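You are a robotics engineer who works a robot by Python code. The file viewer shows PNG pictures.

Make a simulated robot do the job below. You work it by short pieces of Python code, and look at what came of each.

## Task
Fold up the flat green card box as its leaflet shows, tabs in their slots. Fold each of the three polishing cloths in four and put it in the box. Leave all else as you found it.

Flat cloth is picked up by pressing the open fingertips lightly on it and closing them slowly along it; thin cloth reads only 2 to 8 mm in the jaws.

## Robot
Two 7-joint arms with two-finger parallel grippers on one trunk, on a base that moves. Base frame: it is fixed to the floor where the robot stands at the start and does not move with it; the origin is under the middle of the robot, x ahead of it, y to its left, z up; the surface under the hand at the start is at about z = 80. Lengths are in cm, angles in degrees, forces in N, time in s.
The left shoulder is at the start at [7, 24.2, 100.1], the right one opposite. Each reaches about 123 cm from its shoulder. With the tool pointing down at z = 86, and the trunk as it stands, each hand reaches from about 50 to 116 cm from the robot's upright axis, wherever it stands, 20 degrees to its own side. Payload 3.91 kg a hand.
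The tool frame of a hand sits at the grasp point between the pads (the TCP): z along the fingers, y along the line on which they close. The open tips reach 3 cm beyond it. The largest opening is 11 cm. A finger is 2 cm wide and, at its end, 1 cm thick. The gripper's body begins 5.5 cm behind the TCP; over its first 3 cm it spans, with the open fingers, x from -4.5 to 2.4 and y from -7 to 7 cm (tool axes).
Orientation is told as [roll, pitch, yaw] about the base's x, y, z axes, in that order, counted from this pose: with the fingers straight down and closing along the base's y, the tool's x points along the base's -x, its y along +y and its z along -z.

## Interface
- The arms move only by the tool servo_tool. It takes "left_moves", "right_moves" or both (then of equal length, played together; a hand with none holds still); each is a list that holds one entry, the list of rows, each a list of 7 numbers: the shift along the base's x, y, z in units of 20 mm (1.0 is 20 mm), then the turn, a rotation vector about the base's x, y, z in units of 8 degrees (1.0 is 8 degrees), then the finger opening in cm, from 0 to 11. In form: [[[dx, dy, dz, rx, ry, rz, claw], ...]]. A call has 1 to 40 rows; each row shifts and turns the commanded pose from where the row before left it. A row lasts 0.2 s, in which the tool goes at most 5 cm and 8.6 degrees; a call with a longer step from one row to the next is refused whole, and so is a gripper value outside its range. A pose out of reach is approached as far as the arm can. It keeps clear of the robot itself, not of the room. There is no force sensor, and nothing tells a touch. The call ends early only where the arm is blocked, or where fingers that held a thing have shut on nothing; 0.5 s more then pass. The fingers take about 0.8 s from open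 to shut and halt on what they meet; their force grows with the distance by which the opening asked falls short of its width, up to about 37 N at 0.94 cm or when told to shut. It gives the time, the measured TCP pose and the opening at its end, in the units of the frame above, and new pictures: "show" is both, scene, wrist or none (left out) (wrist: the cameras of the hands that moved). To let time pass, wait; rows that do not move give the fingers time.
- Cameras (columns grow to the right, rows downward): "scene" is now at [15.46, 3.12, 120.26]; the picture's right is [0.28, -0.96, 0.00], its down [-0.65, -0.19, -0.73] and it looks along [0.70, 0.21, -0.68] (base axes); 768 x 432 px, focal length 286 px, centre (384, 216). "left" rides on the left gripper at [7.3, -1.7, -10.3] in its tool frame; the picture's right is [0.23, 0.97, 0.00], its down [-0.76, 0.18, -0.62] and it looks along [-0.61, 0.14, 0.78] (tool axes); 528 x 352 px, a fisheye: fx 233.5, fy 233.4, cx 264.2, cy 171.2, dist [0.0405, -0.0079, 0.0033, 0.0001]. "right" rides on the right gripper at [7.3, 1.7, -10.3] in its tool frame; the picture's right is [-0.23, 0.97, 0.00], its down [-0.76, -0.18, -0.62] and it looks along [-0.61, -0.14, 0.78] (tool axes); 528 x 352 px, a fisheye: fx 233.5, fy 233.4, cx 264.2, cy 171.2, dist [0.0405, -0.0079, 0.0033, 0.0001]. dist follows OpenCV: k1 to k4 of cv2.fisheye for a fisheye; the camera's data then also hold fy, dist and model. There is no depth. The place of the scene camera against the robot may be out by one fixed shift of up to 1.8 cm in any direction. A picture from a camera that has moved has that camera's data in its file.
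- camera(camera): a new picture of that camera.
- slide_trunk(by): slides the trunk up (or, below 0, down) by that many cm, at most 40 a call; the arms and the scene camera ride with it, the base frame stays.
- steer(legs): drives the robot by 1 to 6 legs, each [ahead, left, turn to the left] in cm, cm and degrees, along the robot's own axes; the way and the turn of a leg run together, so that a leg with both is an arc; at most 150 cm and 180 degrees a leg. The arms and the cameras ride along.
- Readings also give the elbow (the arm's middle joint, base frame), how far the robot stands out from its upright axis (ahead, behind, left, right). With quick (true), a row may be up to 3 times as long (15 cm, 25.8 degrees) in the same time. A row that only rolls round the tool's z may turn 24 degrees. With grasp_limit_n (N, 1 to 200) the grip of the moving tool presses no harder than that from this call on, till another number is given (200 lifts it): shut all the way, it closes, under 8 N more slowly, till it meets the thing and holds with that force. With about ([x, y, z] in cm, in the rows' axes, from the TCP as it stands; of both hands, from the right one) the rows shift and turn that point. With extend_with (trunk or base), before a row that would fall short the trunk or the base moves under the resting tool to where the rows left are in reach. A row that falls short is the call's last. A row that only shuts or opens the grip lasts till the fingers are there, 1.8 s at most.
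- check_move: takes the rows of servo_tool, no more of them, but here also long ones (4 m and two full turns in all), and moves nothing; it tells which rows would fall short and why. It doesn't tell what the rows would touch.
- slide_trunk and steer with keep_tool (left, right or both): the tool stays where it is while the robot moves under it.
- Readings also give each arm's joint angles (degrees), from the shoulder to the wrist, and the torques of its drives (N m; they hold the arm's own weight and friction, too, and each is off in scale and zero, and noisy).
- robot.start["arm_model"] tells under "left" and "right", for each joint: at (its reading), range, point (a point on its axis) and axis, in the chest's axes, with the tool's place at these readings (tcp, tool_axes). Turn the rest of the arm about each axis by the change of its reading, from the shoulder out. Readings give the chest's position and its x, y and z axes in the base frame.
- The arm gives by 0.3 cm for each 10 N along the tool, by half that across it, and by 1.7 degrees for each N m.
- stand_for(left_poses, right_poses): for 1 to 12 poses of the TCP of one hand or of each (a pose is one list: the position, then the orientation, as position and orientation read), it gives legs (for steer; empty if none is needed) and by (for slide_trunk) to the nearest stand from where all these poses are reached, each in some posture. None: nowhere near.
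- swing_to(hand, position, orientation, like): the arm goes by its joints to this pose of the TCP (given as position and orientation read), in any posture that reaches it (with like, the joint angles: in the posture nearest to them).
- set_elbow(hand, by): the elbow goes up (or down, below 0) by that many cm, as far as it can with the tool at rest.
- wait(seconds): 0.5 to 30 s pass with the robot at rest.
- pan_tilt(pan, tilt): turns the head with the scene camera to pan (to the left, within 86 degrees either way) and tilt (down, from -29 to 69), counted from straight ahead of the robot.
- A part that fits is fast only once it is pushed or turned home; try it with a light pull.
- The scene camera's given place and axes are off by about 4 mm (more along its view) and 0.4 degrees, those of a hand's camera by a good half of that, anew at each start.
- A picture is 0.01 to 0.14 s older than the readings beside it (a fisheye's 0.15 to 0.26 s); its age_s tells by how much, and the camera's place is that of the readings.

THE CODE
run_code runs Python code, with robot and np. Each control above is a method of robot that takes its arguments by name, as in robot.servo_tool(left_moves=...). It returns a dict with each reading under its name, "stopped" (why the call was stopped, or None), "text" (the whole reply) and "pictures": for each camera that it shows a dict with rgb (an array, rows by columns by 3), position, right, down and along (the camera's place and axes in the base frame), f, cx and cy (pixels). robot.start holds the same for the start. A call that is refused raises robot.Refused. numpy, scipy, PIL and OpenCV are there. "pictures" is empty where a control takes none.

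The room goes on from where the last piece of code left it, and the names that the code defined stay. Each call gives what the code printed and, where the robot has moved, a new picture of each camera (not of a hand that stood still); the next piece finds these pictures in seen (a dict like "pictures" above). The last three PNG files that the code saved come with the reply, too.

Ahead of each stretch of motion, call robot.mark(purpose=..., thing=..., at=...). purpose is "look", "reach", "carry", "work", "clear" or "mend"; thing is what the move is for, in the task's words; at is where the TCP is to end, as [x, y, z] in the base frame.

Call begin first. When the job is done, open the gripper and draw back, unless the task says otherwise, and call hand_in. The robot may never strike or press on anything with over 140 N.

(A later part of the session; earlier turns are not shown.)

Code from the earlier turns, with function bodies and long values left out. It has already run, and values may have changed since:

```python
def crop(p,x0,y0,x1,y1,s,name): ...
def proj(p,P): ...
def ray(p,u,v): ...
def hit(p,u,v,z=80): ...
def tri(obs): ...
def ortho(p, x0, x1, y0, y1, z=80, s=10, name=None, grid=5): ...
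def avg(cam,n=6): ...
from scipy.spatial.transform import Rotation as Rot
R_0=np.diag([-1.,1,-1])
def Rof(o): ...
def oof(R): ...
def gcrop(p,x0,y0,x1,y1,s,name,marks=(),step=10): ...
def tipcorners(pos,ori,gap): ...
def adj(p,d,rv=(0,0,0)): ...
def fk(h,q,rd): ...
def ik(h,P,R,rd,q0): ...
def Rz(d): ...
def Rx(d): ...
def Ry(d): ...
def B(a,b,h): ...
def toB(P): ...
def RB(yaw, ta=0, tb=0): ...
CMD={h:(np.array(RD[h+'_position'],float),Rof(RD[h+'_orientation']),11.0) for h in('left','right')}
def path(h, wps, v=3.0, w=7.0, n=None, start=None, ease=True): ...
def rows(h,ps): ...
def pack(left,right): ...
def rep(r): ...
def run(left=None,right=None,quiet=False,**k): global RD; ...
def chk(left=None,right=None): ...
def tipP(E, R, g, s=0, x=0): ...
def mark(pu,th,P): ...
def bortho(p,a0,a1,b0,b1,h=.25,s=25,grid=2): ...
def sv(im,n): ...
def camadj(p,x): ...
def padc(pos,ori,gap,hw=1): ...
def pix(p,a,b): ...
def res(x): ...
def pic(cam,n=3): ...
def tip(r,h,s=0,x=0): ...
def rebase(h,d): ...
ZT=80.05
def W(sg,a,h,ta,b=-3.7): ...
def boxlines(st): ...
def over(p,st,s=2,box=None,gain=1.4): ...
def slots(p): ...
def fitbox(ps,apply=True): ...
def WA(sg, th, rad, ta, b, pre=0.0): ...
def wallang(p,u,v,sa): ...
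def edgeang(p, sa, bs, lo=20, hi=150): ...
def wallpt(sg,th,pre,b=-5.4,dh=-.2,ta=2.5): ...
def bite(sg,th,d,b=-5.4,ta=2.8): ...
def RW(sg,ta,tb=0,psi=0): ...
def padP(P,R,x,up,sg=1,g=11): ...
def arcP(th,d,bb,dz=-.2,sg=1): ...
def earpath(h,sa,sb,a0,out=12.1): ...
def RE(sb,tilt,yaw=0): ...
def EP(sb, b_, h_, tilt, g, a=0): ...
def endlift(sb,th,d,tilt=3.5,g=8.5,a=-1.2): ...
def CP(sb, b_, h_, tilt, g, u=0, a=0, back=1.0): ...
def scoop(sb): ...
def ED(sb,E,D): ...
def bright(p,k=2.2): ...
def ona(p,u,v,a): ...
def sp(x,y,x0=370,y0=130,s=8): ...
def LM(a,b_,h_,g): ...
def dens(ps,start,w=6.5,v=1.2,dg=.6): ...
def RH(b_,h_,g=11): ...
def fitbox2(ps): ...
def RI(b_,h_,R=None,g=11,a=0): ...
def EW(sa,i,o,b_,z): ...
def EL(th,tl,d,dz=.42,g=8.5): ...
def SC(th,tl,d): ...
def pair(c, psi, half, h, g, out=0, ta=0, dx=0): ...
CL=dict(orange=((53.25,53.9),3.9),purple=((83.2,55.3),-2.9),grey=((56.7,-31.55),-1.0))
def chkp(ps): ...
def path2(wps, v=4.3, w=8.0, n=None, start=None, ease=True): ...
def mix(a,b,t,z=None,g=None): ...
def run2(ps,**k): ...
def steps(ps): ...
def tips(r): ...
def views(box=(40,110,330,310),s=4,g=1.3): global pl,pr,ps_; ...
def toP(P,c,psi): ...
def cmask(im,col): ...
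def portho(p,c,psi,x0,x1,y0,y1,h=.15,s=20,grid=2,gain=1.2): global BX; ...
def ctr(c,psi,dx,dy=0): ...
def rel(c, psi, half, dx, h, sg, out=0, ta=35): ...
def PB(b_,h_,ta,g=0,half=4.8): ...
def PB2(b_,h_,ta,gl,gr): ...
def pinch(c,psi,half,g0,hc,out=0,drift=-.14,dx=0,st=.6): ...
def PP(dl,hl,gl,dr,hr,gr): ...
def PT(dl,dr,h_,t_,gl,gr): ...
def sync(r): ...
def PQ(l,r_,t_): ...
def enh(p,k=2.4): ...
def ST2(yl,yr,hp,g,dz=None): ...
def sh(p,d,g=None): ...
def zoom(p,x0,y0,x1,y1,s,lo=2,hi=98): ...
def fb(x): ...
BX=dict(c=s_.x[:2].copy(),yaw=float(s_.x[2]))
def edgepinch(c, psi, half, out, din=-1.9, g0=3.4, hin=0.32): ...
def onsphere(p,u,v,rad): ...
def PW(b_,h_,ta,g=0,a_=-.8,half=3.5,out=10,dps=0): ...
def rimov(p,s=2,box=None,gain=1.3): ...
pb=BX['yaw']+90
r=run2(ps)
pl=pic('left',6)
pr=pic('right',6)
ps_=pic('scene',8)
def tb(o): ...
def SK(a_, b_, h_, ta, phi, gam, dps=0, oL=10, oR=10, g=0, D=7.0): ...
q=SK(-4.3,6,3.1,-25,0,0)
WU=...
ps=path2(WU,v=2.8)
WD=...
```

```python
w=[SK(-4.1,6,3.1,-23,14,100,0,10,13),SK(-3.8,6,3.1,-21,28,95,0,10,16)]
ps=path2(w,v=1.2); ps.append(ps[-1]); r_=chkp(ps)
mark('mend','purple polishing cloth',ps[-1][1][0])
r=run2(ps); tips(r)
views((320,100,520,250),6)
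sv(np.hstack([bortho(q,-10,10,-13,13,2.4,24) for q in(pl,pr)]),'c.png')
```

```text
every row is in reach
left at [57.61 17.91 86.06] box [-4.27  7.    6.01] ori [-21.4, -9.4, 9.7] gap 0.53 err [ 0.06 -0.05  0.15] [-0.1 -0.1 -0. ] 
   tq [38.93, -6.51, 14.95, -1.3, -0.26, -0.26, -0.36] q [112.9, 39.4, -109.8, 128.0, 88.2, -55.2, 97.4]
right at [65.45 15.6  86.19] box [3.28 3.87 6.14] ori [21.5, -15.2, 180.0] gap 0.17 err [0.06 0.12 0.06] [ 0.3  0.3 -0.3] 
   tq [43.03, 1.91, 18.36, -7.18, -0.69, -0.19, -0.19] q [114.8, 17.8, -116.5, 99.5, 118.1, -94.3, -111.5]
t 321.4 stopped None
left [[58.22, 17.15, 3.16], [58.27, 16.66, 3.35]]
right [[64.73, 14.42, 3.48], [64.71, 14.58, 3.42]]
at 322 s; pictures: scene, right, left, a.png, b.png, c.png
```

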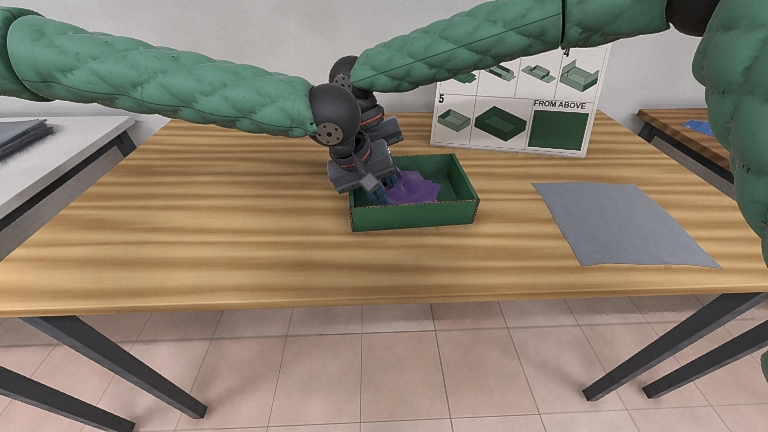

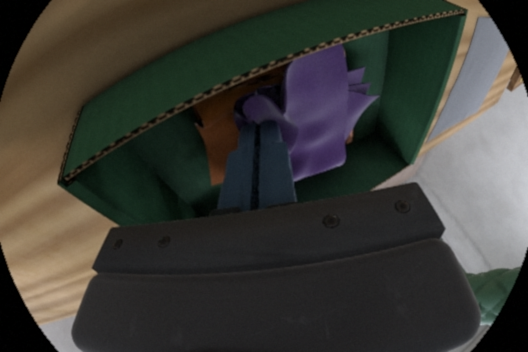

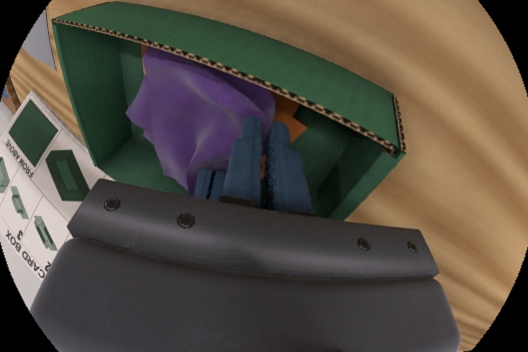

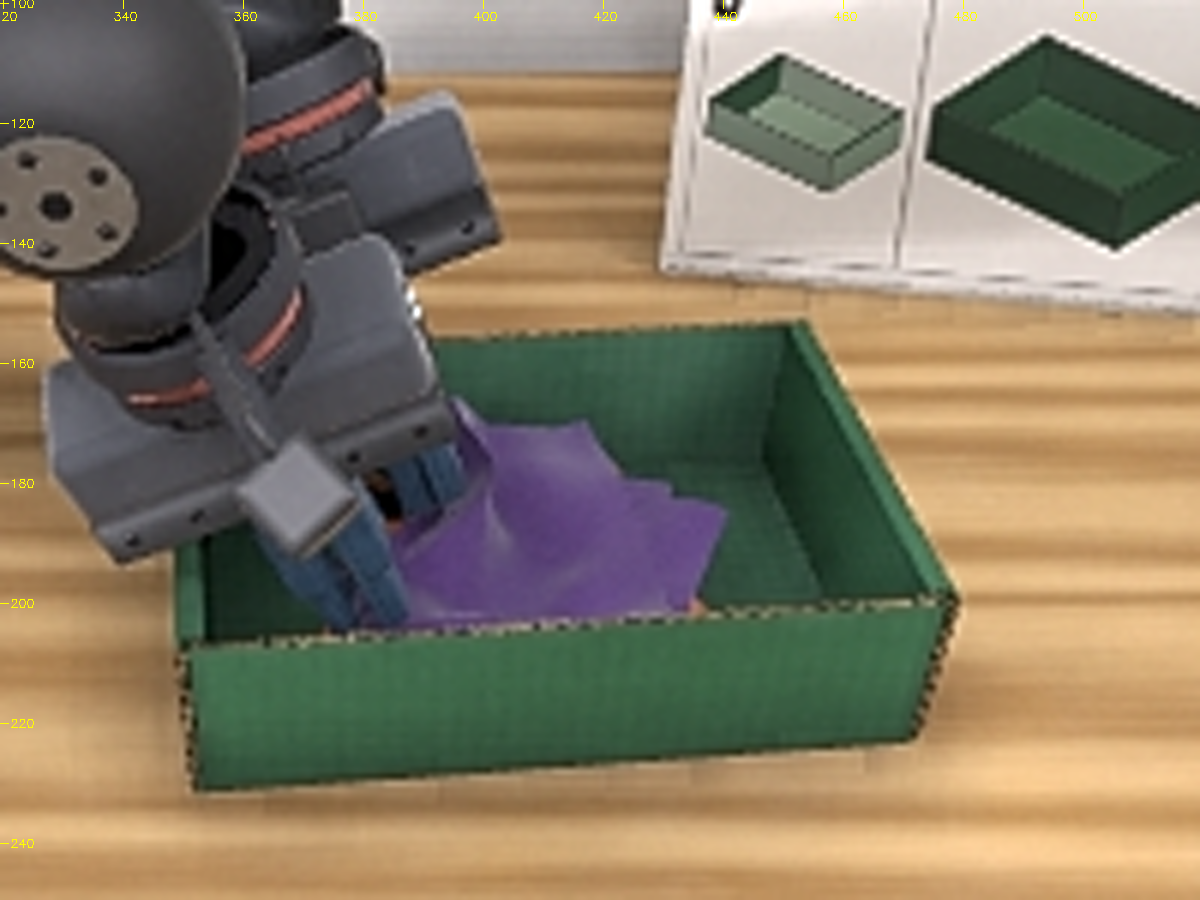

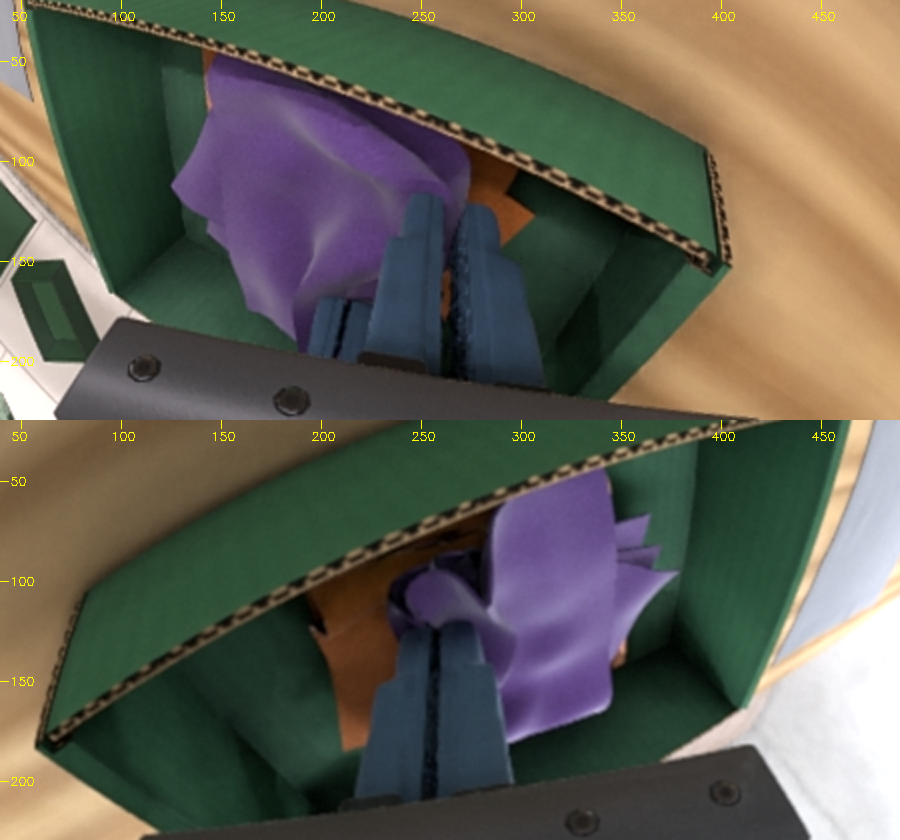

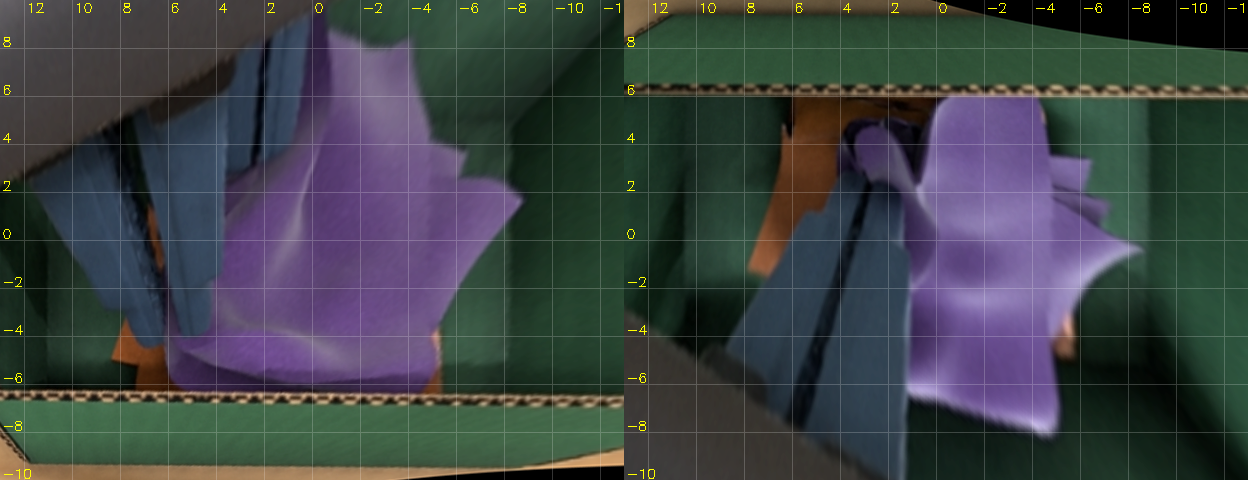

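```python
WU=[SK(-3.7,4.3,6.2,-19,28,65,2,9,17),SK(-3.3,.5,10.8,-13,29,30,5,8,18),SK(-2.8,-3.5,14.6,-6,30,8,8,7,20),SK(-2.3,-6.5,17.3,0,30,0,10,7,20)]
ps=path2(WU,v=2.8); ps.append(ps[-1]); r_=chkp(ps)
mark('mend','purple polishing cloth',ps[-1][0][0])
r=run2(ps); tips(r); print(r['right_elbow'],r['left_elbow'])
robot.wait(seconds=.6)
views((340,90,520,240),6)
```

```text
every row is in reach
left at [ 60.7    4.47 100.42] box [-2.63 -6.69 20.37] ori [0.0, -7.1, 16.4] gap 0.45 err [ 0.05 -0.12  0.09] [ 0.  -0.1  0.3] 
   tq [44.74, -0.26, 17.21, -6.11, -0.2, -0.09, -0.43] q [123.3, 16.6, -104.2, 106.3, 112.3, -79.6, 100.4]
right at [67.88  6.58 96.79] box [ 4.74 -5.35 16.74] ori [0.0, -20.1, -163.8] gap 0.17 err [ 0.07 -0.08  0.12] [-0.   0.1  0.1] 
   tq [40.97, -4.04, 20.84, -5.51, -0.41, 0.93, 0.01] q [116.0, 31.9, -108.1, 98.4, 125.1, -97.5, -134.2]
t 323.9 stopped None
left [[60.99, 4.79, 17.39], [61.12, 4.36, 17.39]]
right [[66.91, 6.21, 13.92], [66.87, 6.37, 13.92]]
[46.4, -33.7, 119.7] [47.6, 52.4, 128.1]
at 325 s; pictures: scene, right, left, a.png, b.png
```

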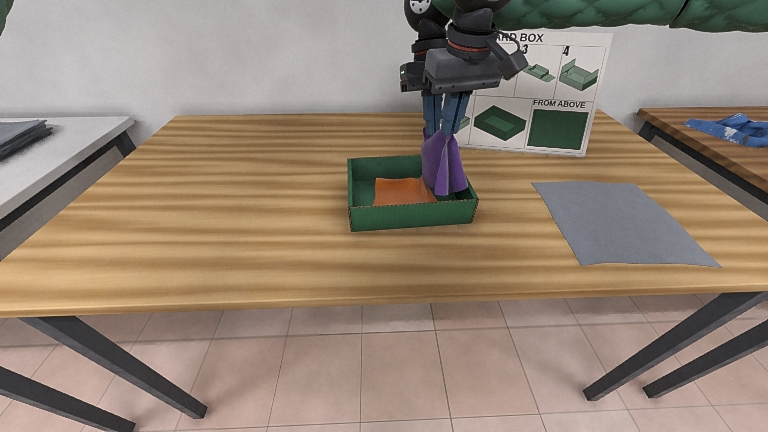

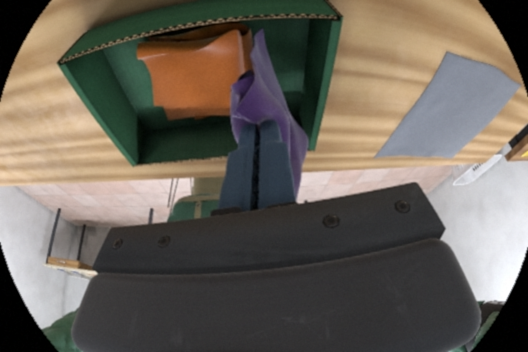

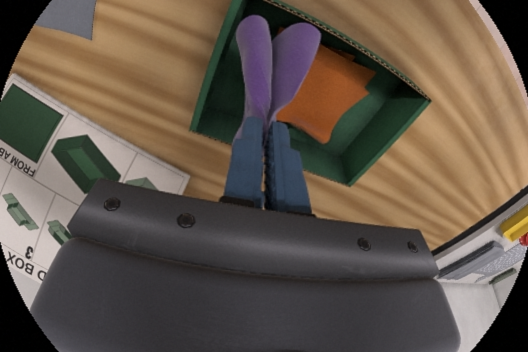

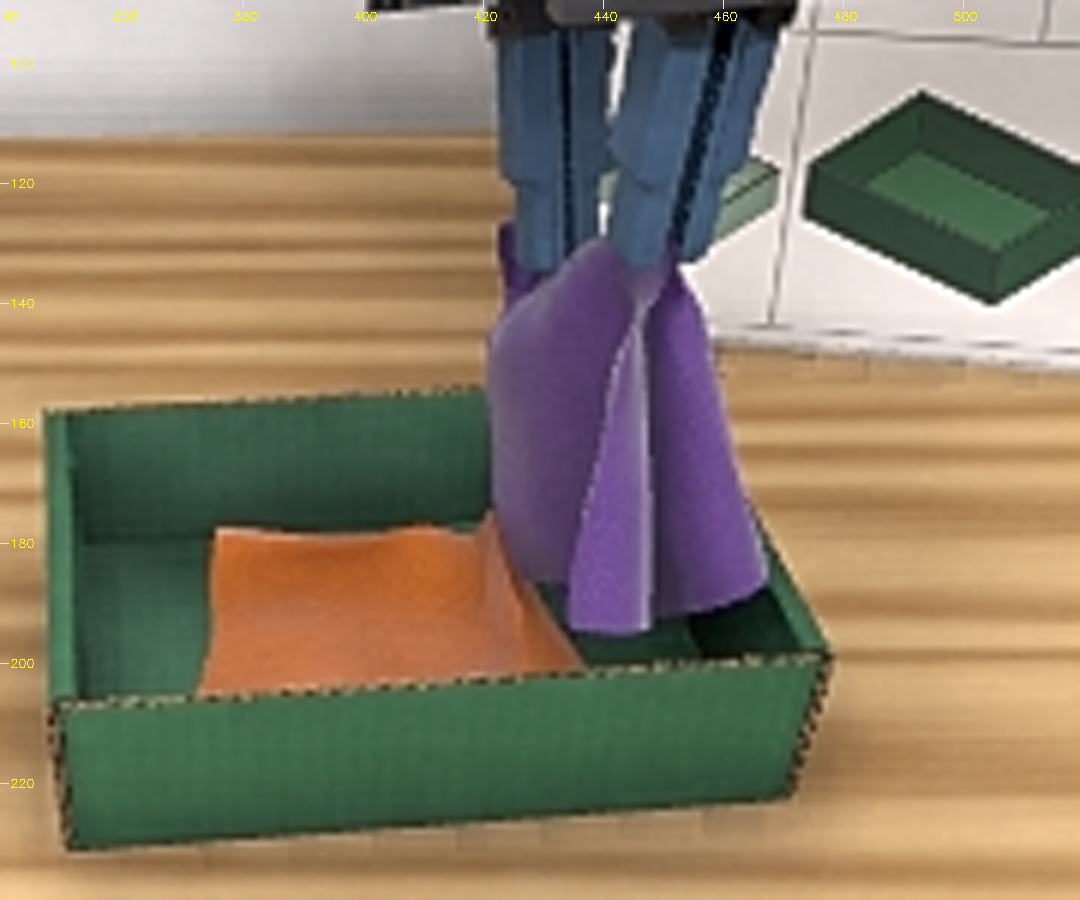

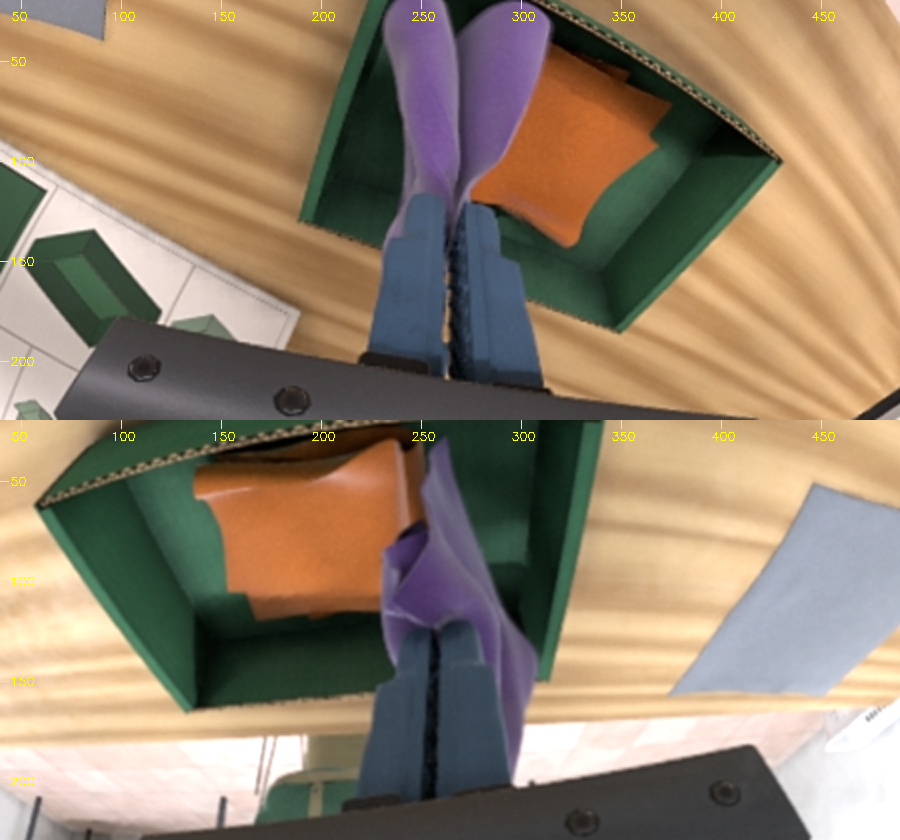

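```python
pl=pic('left',8); pr=pic('right',8); ps_=pic('scene',10)
sv(np.hstack([gcrop(bright(pr,1.7),120,0,330,170,5,None),gcrop(bright(pl,1.5),225,0,385,170,5,None)]),'a.png')
sv(np.hstack([bortho(q,-10,10,-13,13,1.5,24) for q in(pl,pr)]),'b.png')
def onsph(p,u,v,cen,rad):
    d=ray(p,u,v); o=np.array(p['position'])-cen; b=o@d; D=b*b-(o@o-rad*rad)
    return np.round(toB(cen+o+d*(-b+np.sqrt(D))),1) if D>0 else None
cen=B(-2.3,-6.5,17.4); rp=np.array([66.9,6.3,ZT+13.9])
print(onsph(pr,262,29,cen,15.7),onsph(pr,262,29,rp,10.6))
print(tb([(pl,252,15),(ps_,467,187)]),tb([(pl,305,23),(ps_,441,195)]))
```

```text
[ 6.6 -6.4  4.5] [ 6.3 -6.4  3.6]
(array([ -7.3, -10.3,   8.3]), np.float64(1.5)) (array([-8.3, -5.4,  7.4]), np.float64(1.6))
at 325 s; pictures: a.png, b.png
```

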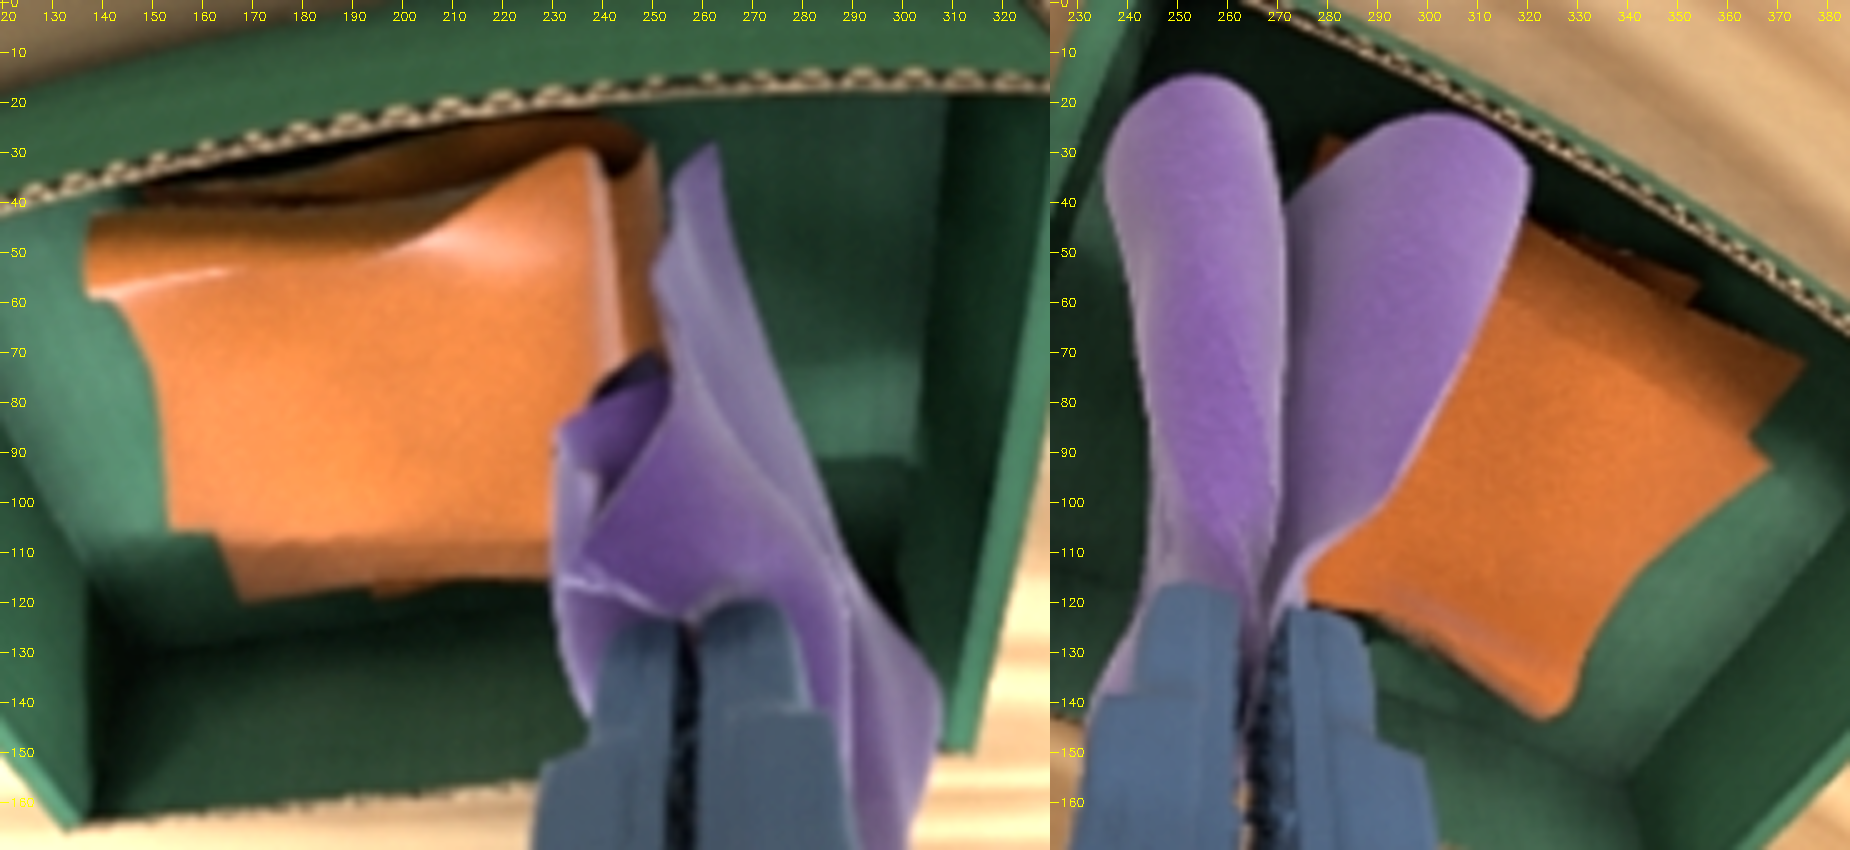

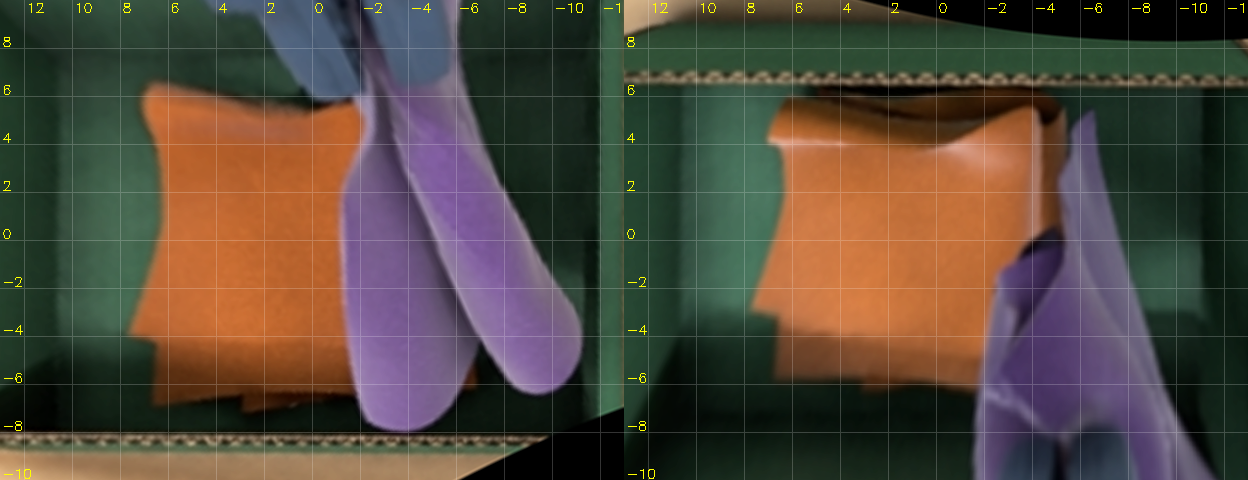

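```python
dl=18; sn,cs=np.sin(np.radians(dl)),np.cos(np.radians(dl))
def SL(s,h_,ta,gam,oL=6,oR=24,phi=40,g=0): return SK(.7-s*sn,-9.2+s*cs,h_,ta,phi,gam,dl,oL,oR,g)
WD=[SK(-.6,-8.6,17.2,0,37,0,15,6,23),SL(0,16,0,0),SL(2.5,14.6,-3,8),SL(6,12.4,-8,22),SL(9.5,9.7,-12,40),SL(12.5,6.8,-15,62,7,23),SL(15,4.3,-15,82,8,22),SL(16,3.3,-15,88,8,22)]
ps=path2(WD,v=2.4); ps.append(ps[-1]); print(len(ps)); r_=chkp(ps)
# lowest body corners of each hand near the end, box frame
for q in ps[-4::3]:
    for i in(0,1):
        print([np.round(toB(q[i][0]+q[i][1]@np.array([x,y,-5.5])),1).tolist() for x in(-4.5,2.4) for y in(-7,7)],np.round(toB(q[i][0]+q[i][1]@np.array([0,0,3])),1))
```

```text
14
every row is in reach
[[0.9, 0.9, 15.9], [-3.3, 13.8, 12.3], [-5.5, -1.4, 15.0], [-9.7, 11.4, 11.4]] [-3.6  4.1  5.4]
[[-0.9, 10.1, 11.5], [3.3, -2.7, 15.2], [5.4, 11.5, 9.0], [9.5, -1.4, 12.6]] [2.8 1.6 4.1]
[[0.2, 2.8, 13.8], [-3.9, 15.7, 10.2], [-6.2, 0.5, 12.9], [-10.4, 13.3, 9.3]] [-4.2  6.   3.3]
[[-1.5, 11.9, 10.6], [2.6, -1.0, 14.2], [4.7, 13.2, 8.1], [8.9, 0.4, 11.7]] [2.2 3.4 3.1]
at 325 s; pictures: scene
```

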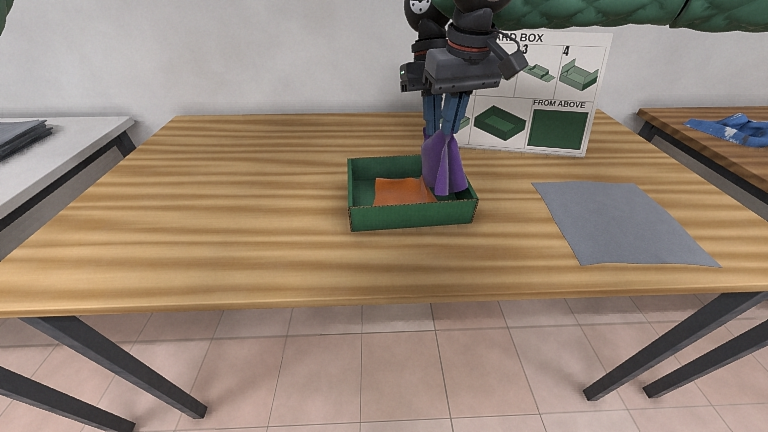

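```python
mark('carry','purple polishing cloth',ps[-1][0][0])
r=run2(ps); tips(r); print(r['right_elbow'],r['left_elbow'])
views((320,100,520,250),6)
sv(np.hstack([bortho(q,-10,10,-13,13,2.4,24) for q in(pl,pr)]),'c.png')
```

```text
left at [57.11 17.35 86.39] box [-4.83  6.5   6.34] ori [-15.1, -7.5, 26.2] gap 0.5 err [ 0.06 -0.11  0.17] [-0.1  0.2  0. ] 
   tq [38.5, -5.84, 15.01, -2.36, -0.18, -0.35, -0.38] q [118.2, 33.9, -113.7, 127.4, 89.8, -60.3, 117.5]
right at [65.22 16.16 86.02] box [3.11 4.45 5.97] ori [16.0, -21.3, -162.1] gap 0.17 err [0.02 0.03 0.14] [ 0.1  0.1 -0.3] 
   tq [43.92, 2.23, 21.69, -6.75, -0.75, 0.06, 0.13] q [112.0, 18.3, -113.2, 99.4, 116.3, -96.9, -127.8]
t 328.2 stopped None
left [[57.7, 17.04, 3.4], [57.89, 16.6, 3.53]]
right [[64.51, 14.98, 3.31], [64.44, 15.13, 3.26]]
[52.1, -21.9, 118.2] [44.9, 67.7, 120.7]
at 328 s; pictures: scene, right, left, a.png, b.png, c.png
```

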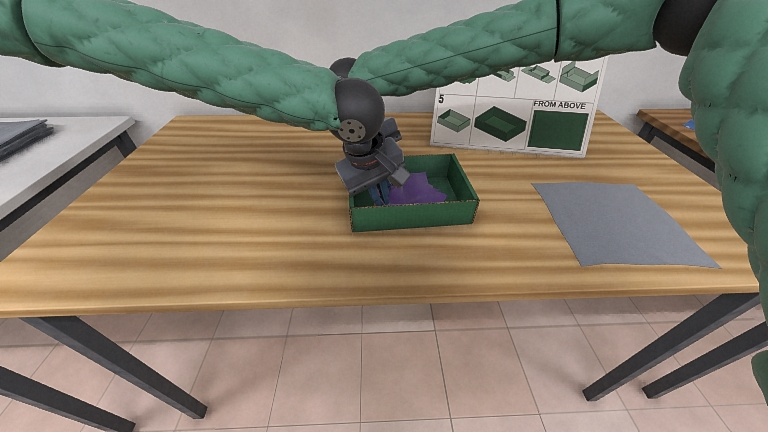

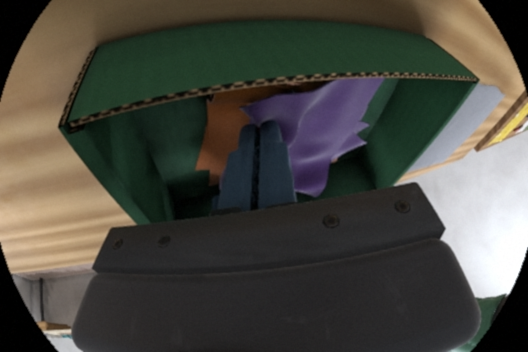

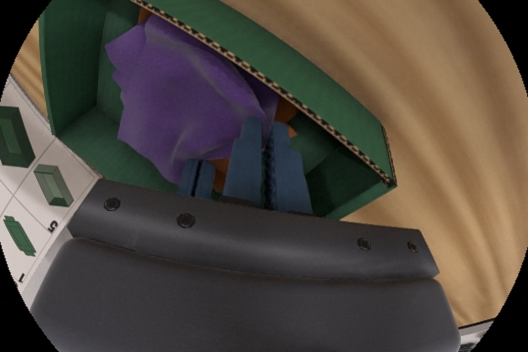

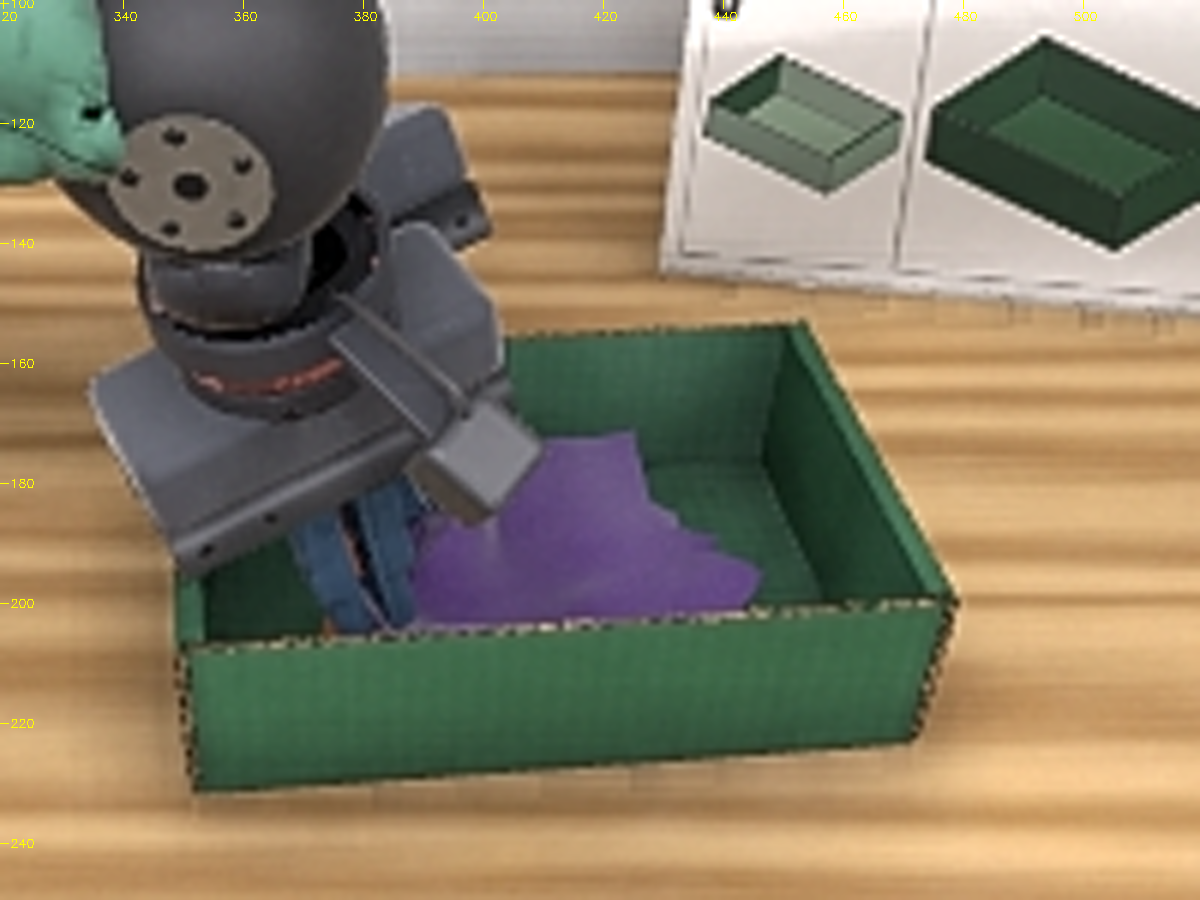

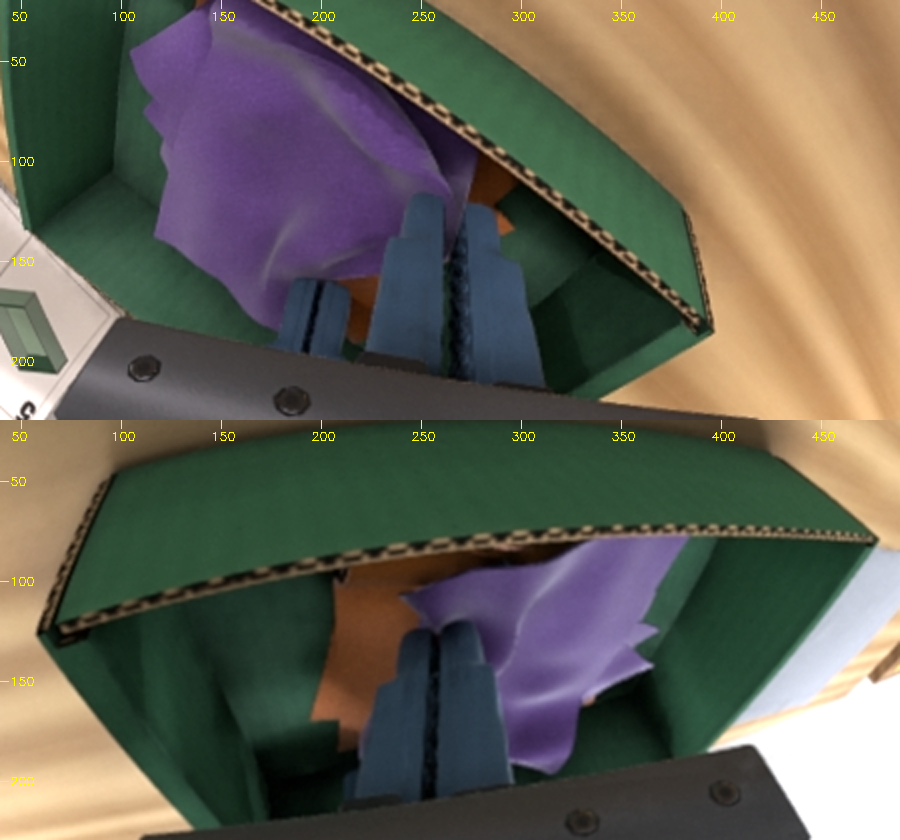

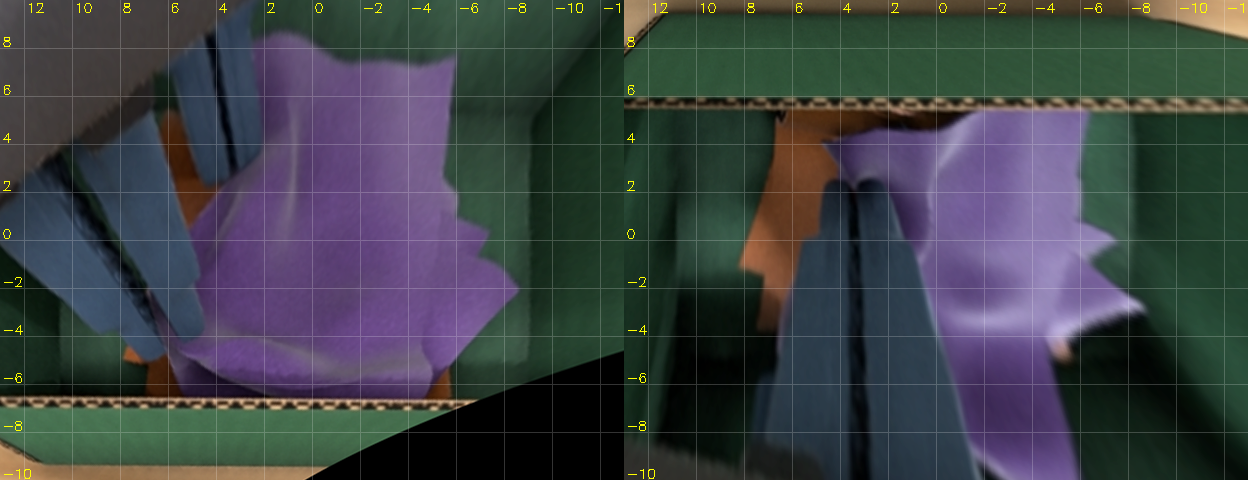

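```python
L0,R0=CMD['left'],CMD['right']
zl=L0[1][:,2]
HL=pair((76,45),0,14,22,4.5)[0]
RV=lambda psi,out=0: Rz(psi)@Rx(out)@Rz(90)@R_0
w=[[(L0[0]-zl*.3,L0[1],1.6),sh(R0,(0,0,.2))],
   [(L0[0]-zl*4+[-.5,0,.5],L0[1],2.5),sh(R0,(0,-.3,2.5))],
   [tipP(B(-7,14,16),Rz(pb)@Rx(-6)@Rz(-90)@R_0,3),tipP(B(1,2,13),RV(108,15),0)],
   [tipP([60,45,ZT+27],Rz(70)@Rz(-90)@R_0,3),tipP(B(1,2,27),RV(100,6),0)],
   [tipP([62,62,ZT+28],Rz(45)@Rz(-90)@R_0,3),tipP([69,26,ZT+34.5],RV(95,0),0)],
   [tipP([64,68,ZT+24],Rz(30)@Rz(-90)@R_0,3),tipP([77,43,ZT+30],RV(90,0),0)]]
ps=path2(w,v=3.8); ps.append(ps[-1]); print(len(ps)); r_=chkp(ps); print(CL)
```

```text
24
every row is in reach
{'orange': ((53.25, 53.9), 3.9), 'purple': ((83.2, 55.3), -2.9), 'grey': ((56.7, -31.55), -1.0)}
at 328 s; pictures: scene
```

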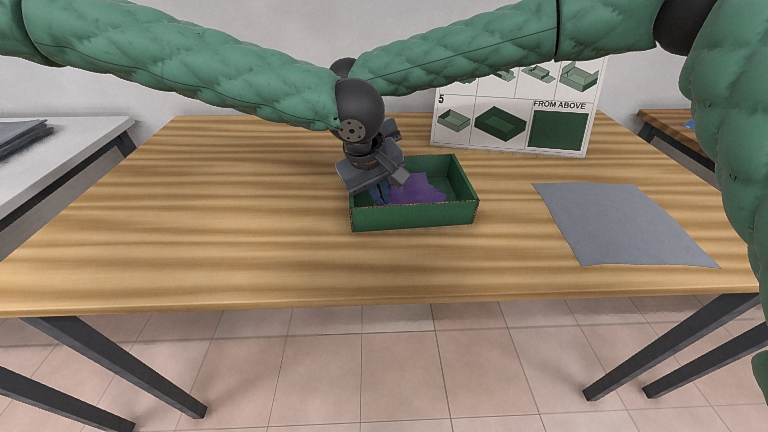

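```python
w[3][0]=tipP([60,42,ZT+25],Rz(6)@R_0,3); w[4][0]=tipP([63,58,ZT+25],Rz(2)@R_0,3.6); w[5][0]=tipP([66,64,ZT+22],R_0,4.4)
ps=path2(w,v=3.8); ps.append(ps[-1]); r_=chkp(ps)
mark('mend','purple polishing cloth',ps[-1][1][0])
r=run2(ps); tips(r); print(r['right_elbow'],r['left_elbow'])
robot.wait(seconds=.6)
views((220,40,400,220),6)
```

```text
every row is in reach
left at [ 66.04  64.   105.24] box [ 9.01 51.94 25.19] ori [0.0, 0.1, 0.2] gap 4.4 err [0.04 0.   0.19] [-0.   0.1  0.2] 
   tq [30.34, -24.79, 17.8, -3.76, -0.52, -0.29, -0.39] q [129.8, 66.3, -112.4, 102.8, 107.7, -100.5, 35.1]
right at [ 77.12  43.03 113.18] box [17.8  29.91 33.13] ori [0.0, -0.1, -179.7] gap 0.17 err [0.12 0.03 0.13] [-0.   0.1  0.3] 
   tq [45.54, 10.43, 17.61, -10.27, -0.28, 0.73, 0.01] q [121.0, -5.3, -102.1, 57.5, 123.6, -94.5, -119.3]
t 333.3 stopped None
left [[66.03, 66.2, 22.19], [66.04, 61.8, 22.19]]
right [[77.12, 42.94, 30.13], [77.11, 43.11, 30.13]]
[49.2, 0.5, 126.8] [22.9, 88.5, 114.8]
at 335 s; pictures: scene, right, left, a.png, b.png
```

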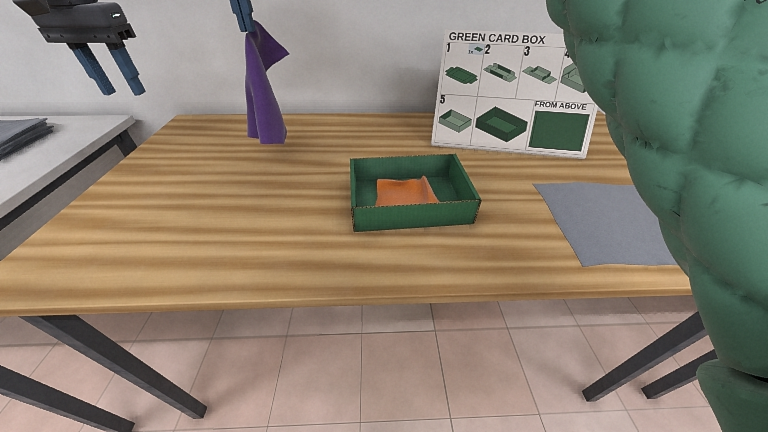

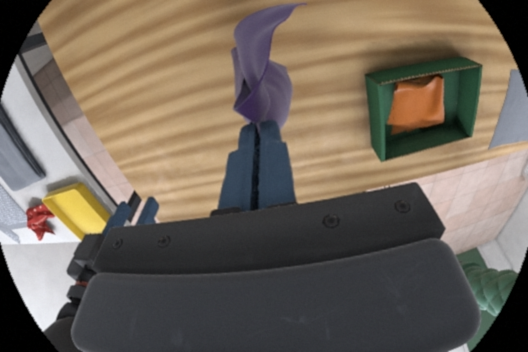

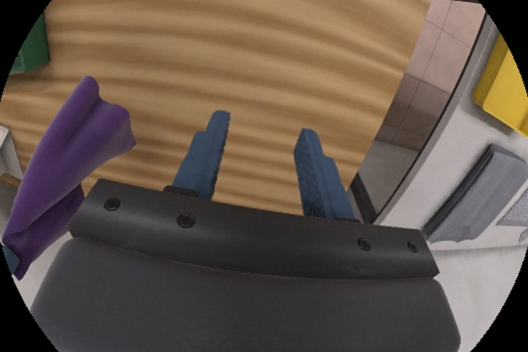

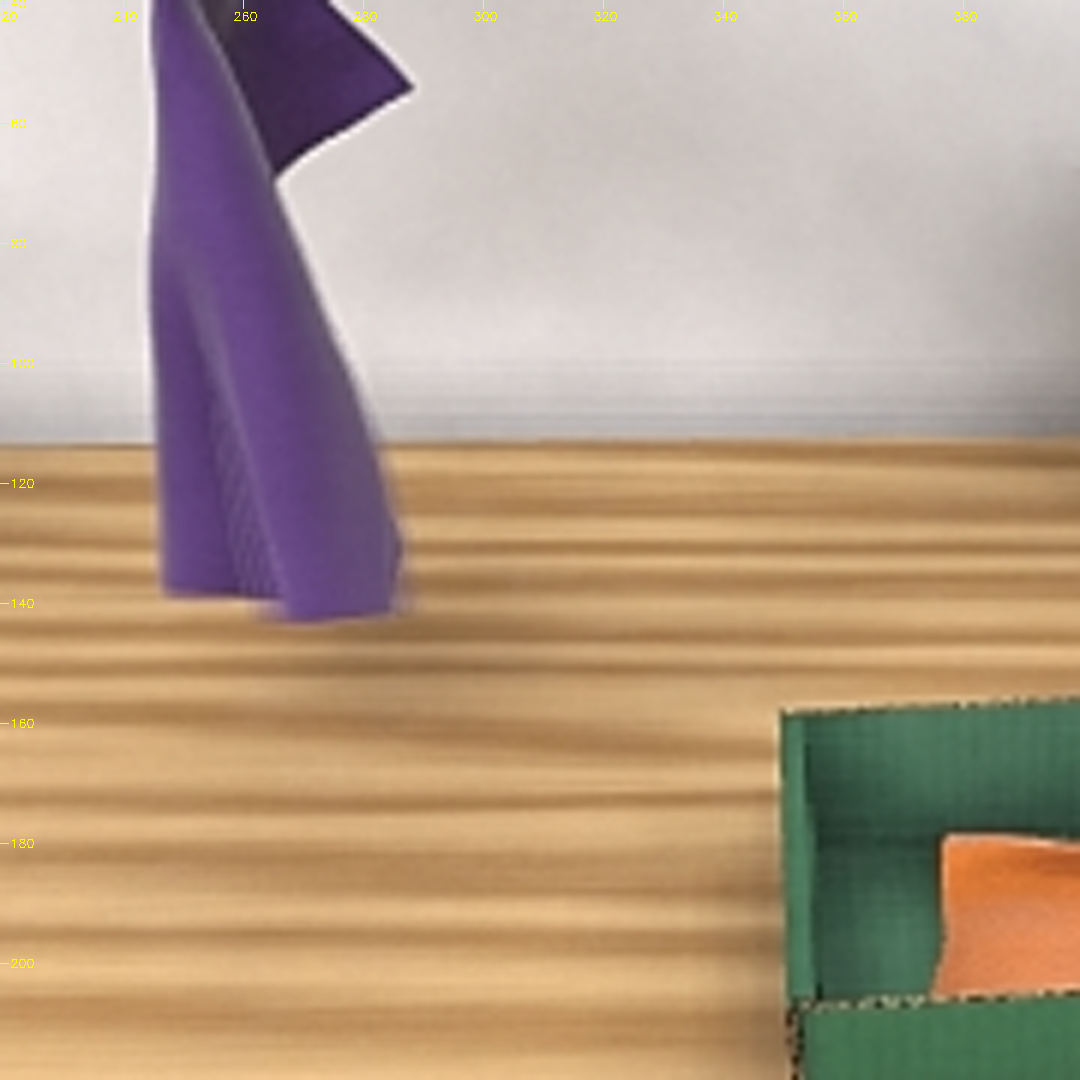

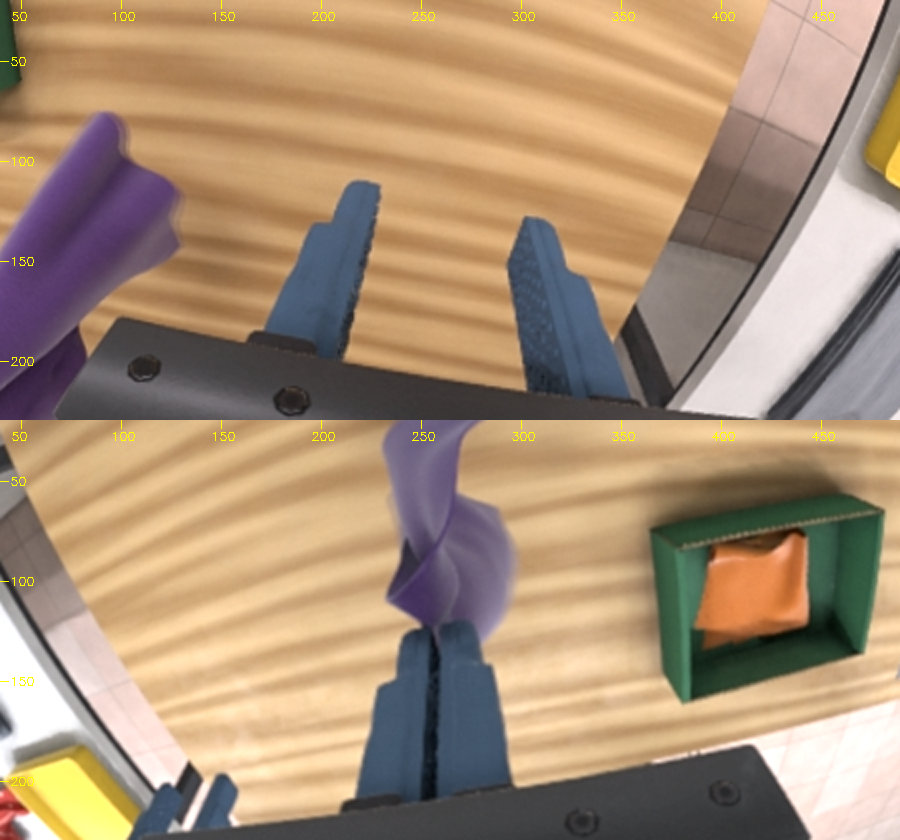

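```python
pl=pic('left',8); pr=pic('right',8); ps_=pic('scene',10)
sv(zoom(pl,0,65,150,290,4),'a.png'); sv(zoom(pr,220,0,320,140,7),'b.png'); sv(zoom(ps_,225,10,305,155,7),'c.png')
X,e=tri([(ps_,288.5,54),(pr,303,4)]); print(X-[0,0,ZT],e)
for a,b in(((264,143),(88,76)),((247,138.5),(128,112))): 
    X,e=tri([(ps_,*a),(pl,*b)]); print(X-[0,0,ZT],e)
```

```text
[84.43260165 38.21727797 24.26887646] [array([-0.6,  0.2]), array([ 1.7, -0.9])]
[68.68576142 42.49907536 10.63035342] [array([-0.3,  0.6]), array([-0.8,  0.9])]
[73.22197286 47.92662178  9.59561889] [array([ 0.4, -0.6]), array([ 0.9, -0.8])]
at 338 s; pictures: a.png, b.png, c.png
```

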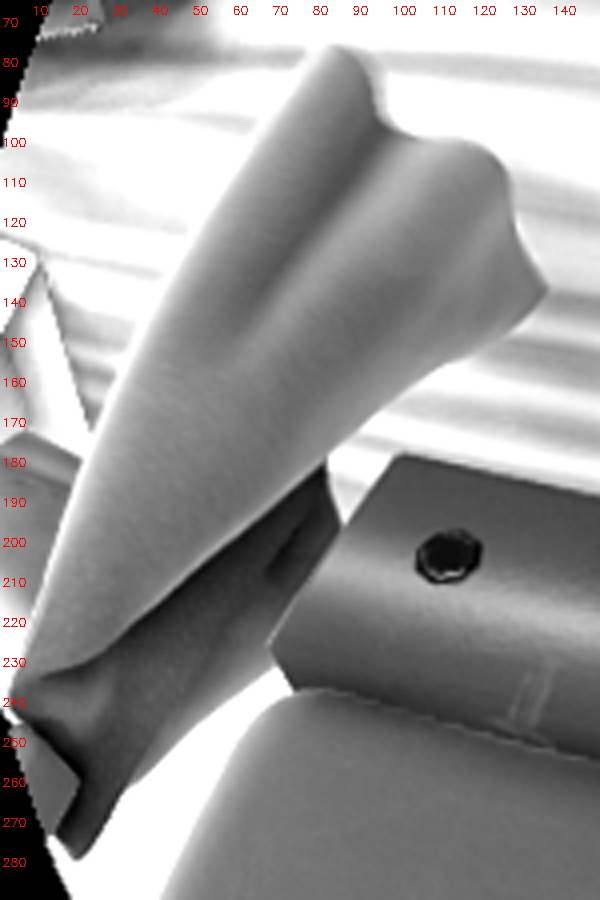

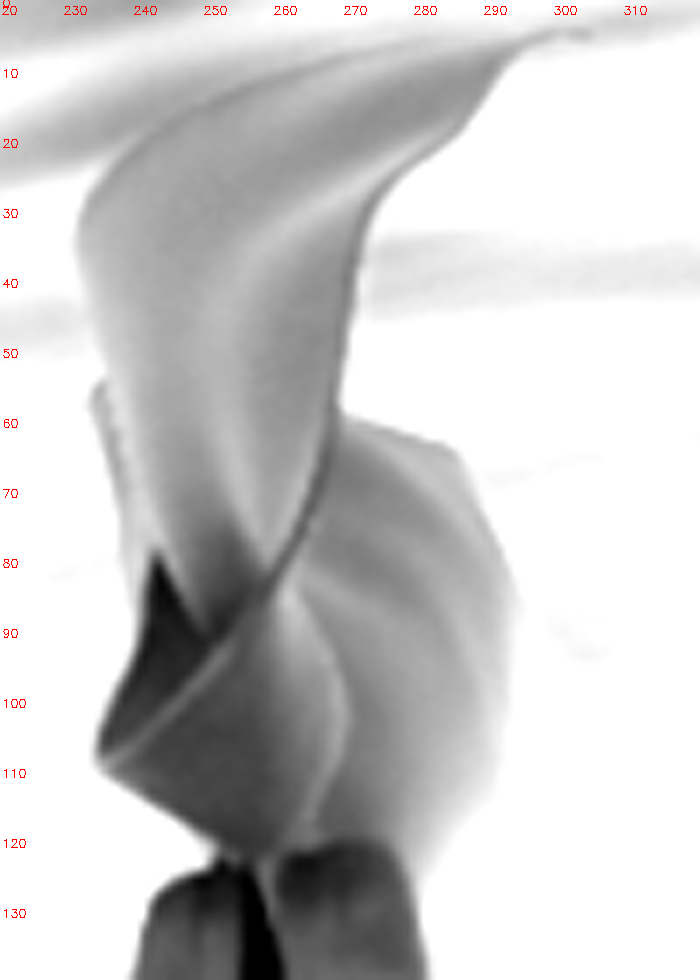

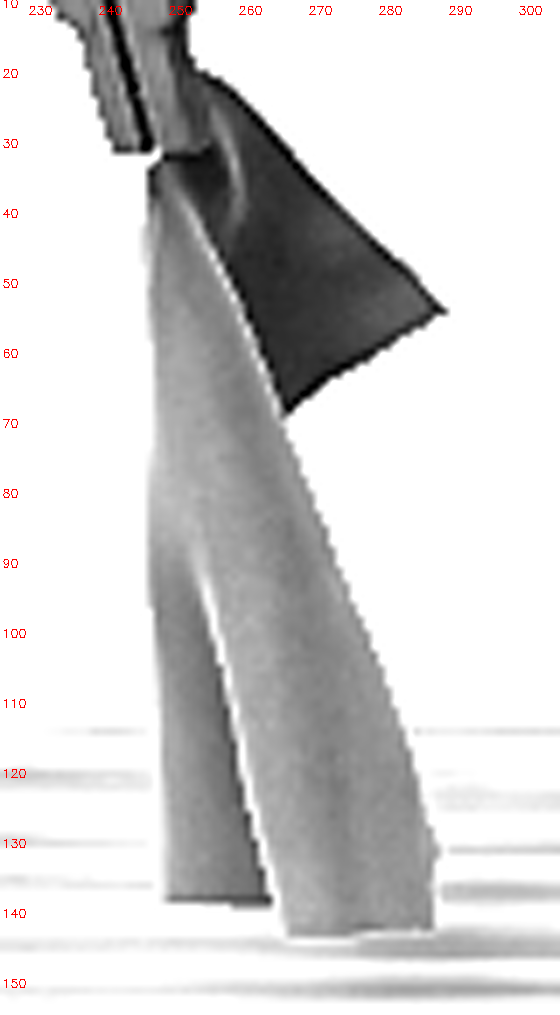

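```python
def RT(P,ta,psi=90,g=0,d=(-1,0)):  # right hand, leaning toward d by ta
    ax=np.array([-d[1],d[0],0.]); ax/=np.linalg.norm(ax)
    return tipP([P[0],P[1],ZT+P[2]],Rot.from_rotvec(ax*np.radians(ta)).as_matrix()@RV(psi),g)
wr=[RT((76,43.3,24.5),0,88),RT((71,44.3,20.7),2,85),RT((63,46,17.5),6,82),RT((55.5,47.5,11),12,80),RT((49.5,49,4.5),16,80)]
pr_=path('right',wr,v=3.2); pr_.append(pr_[-1]); r_=chk(None,pr_)
```

```text
every row is in reach
at 338 s; pictures: scene
```

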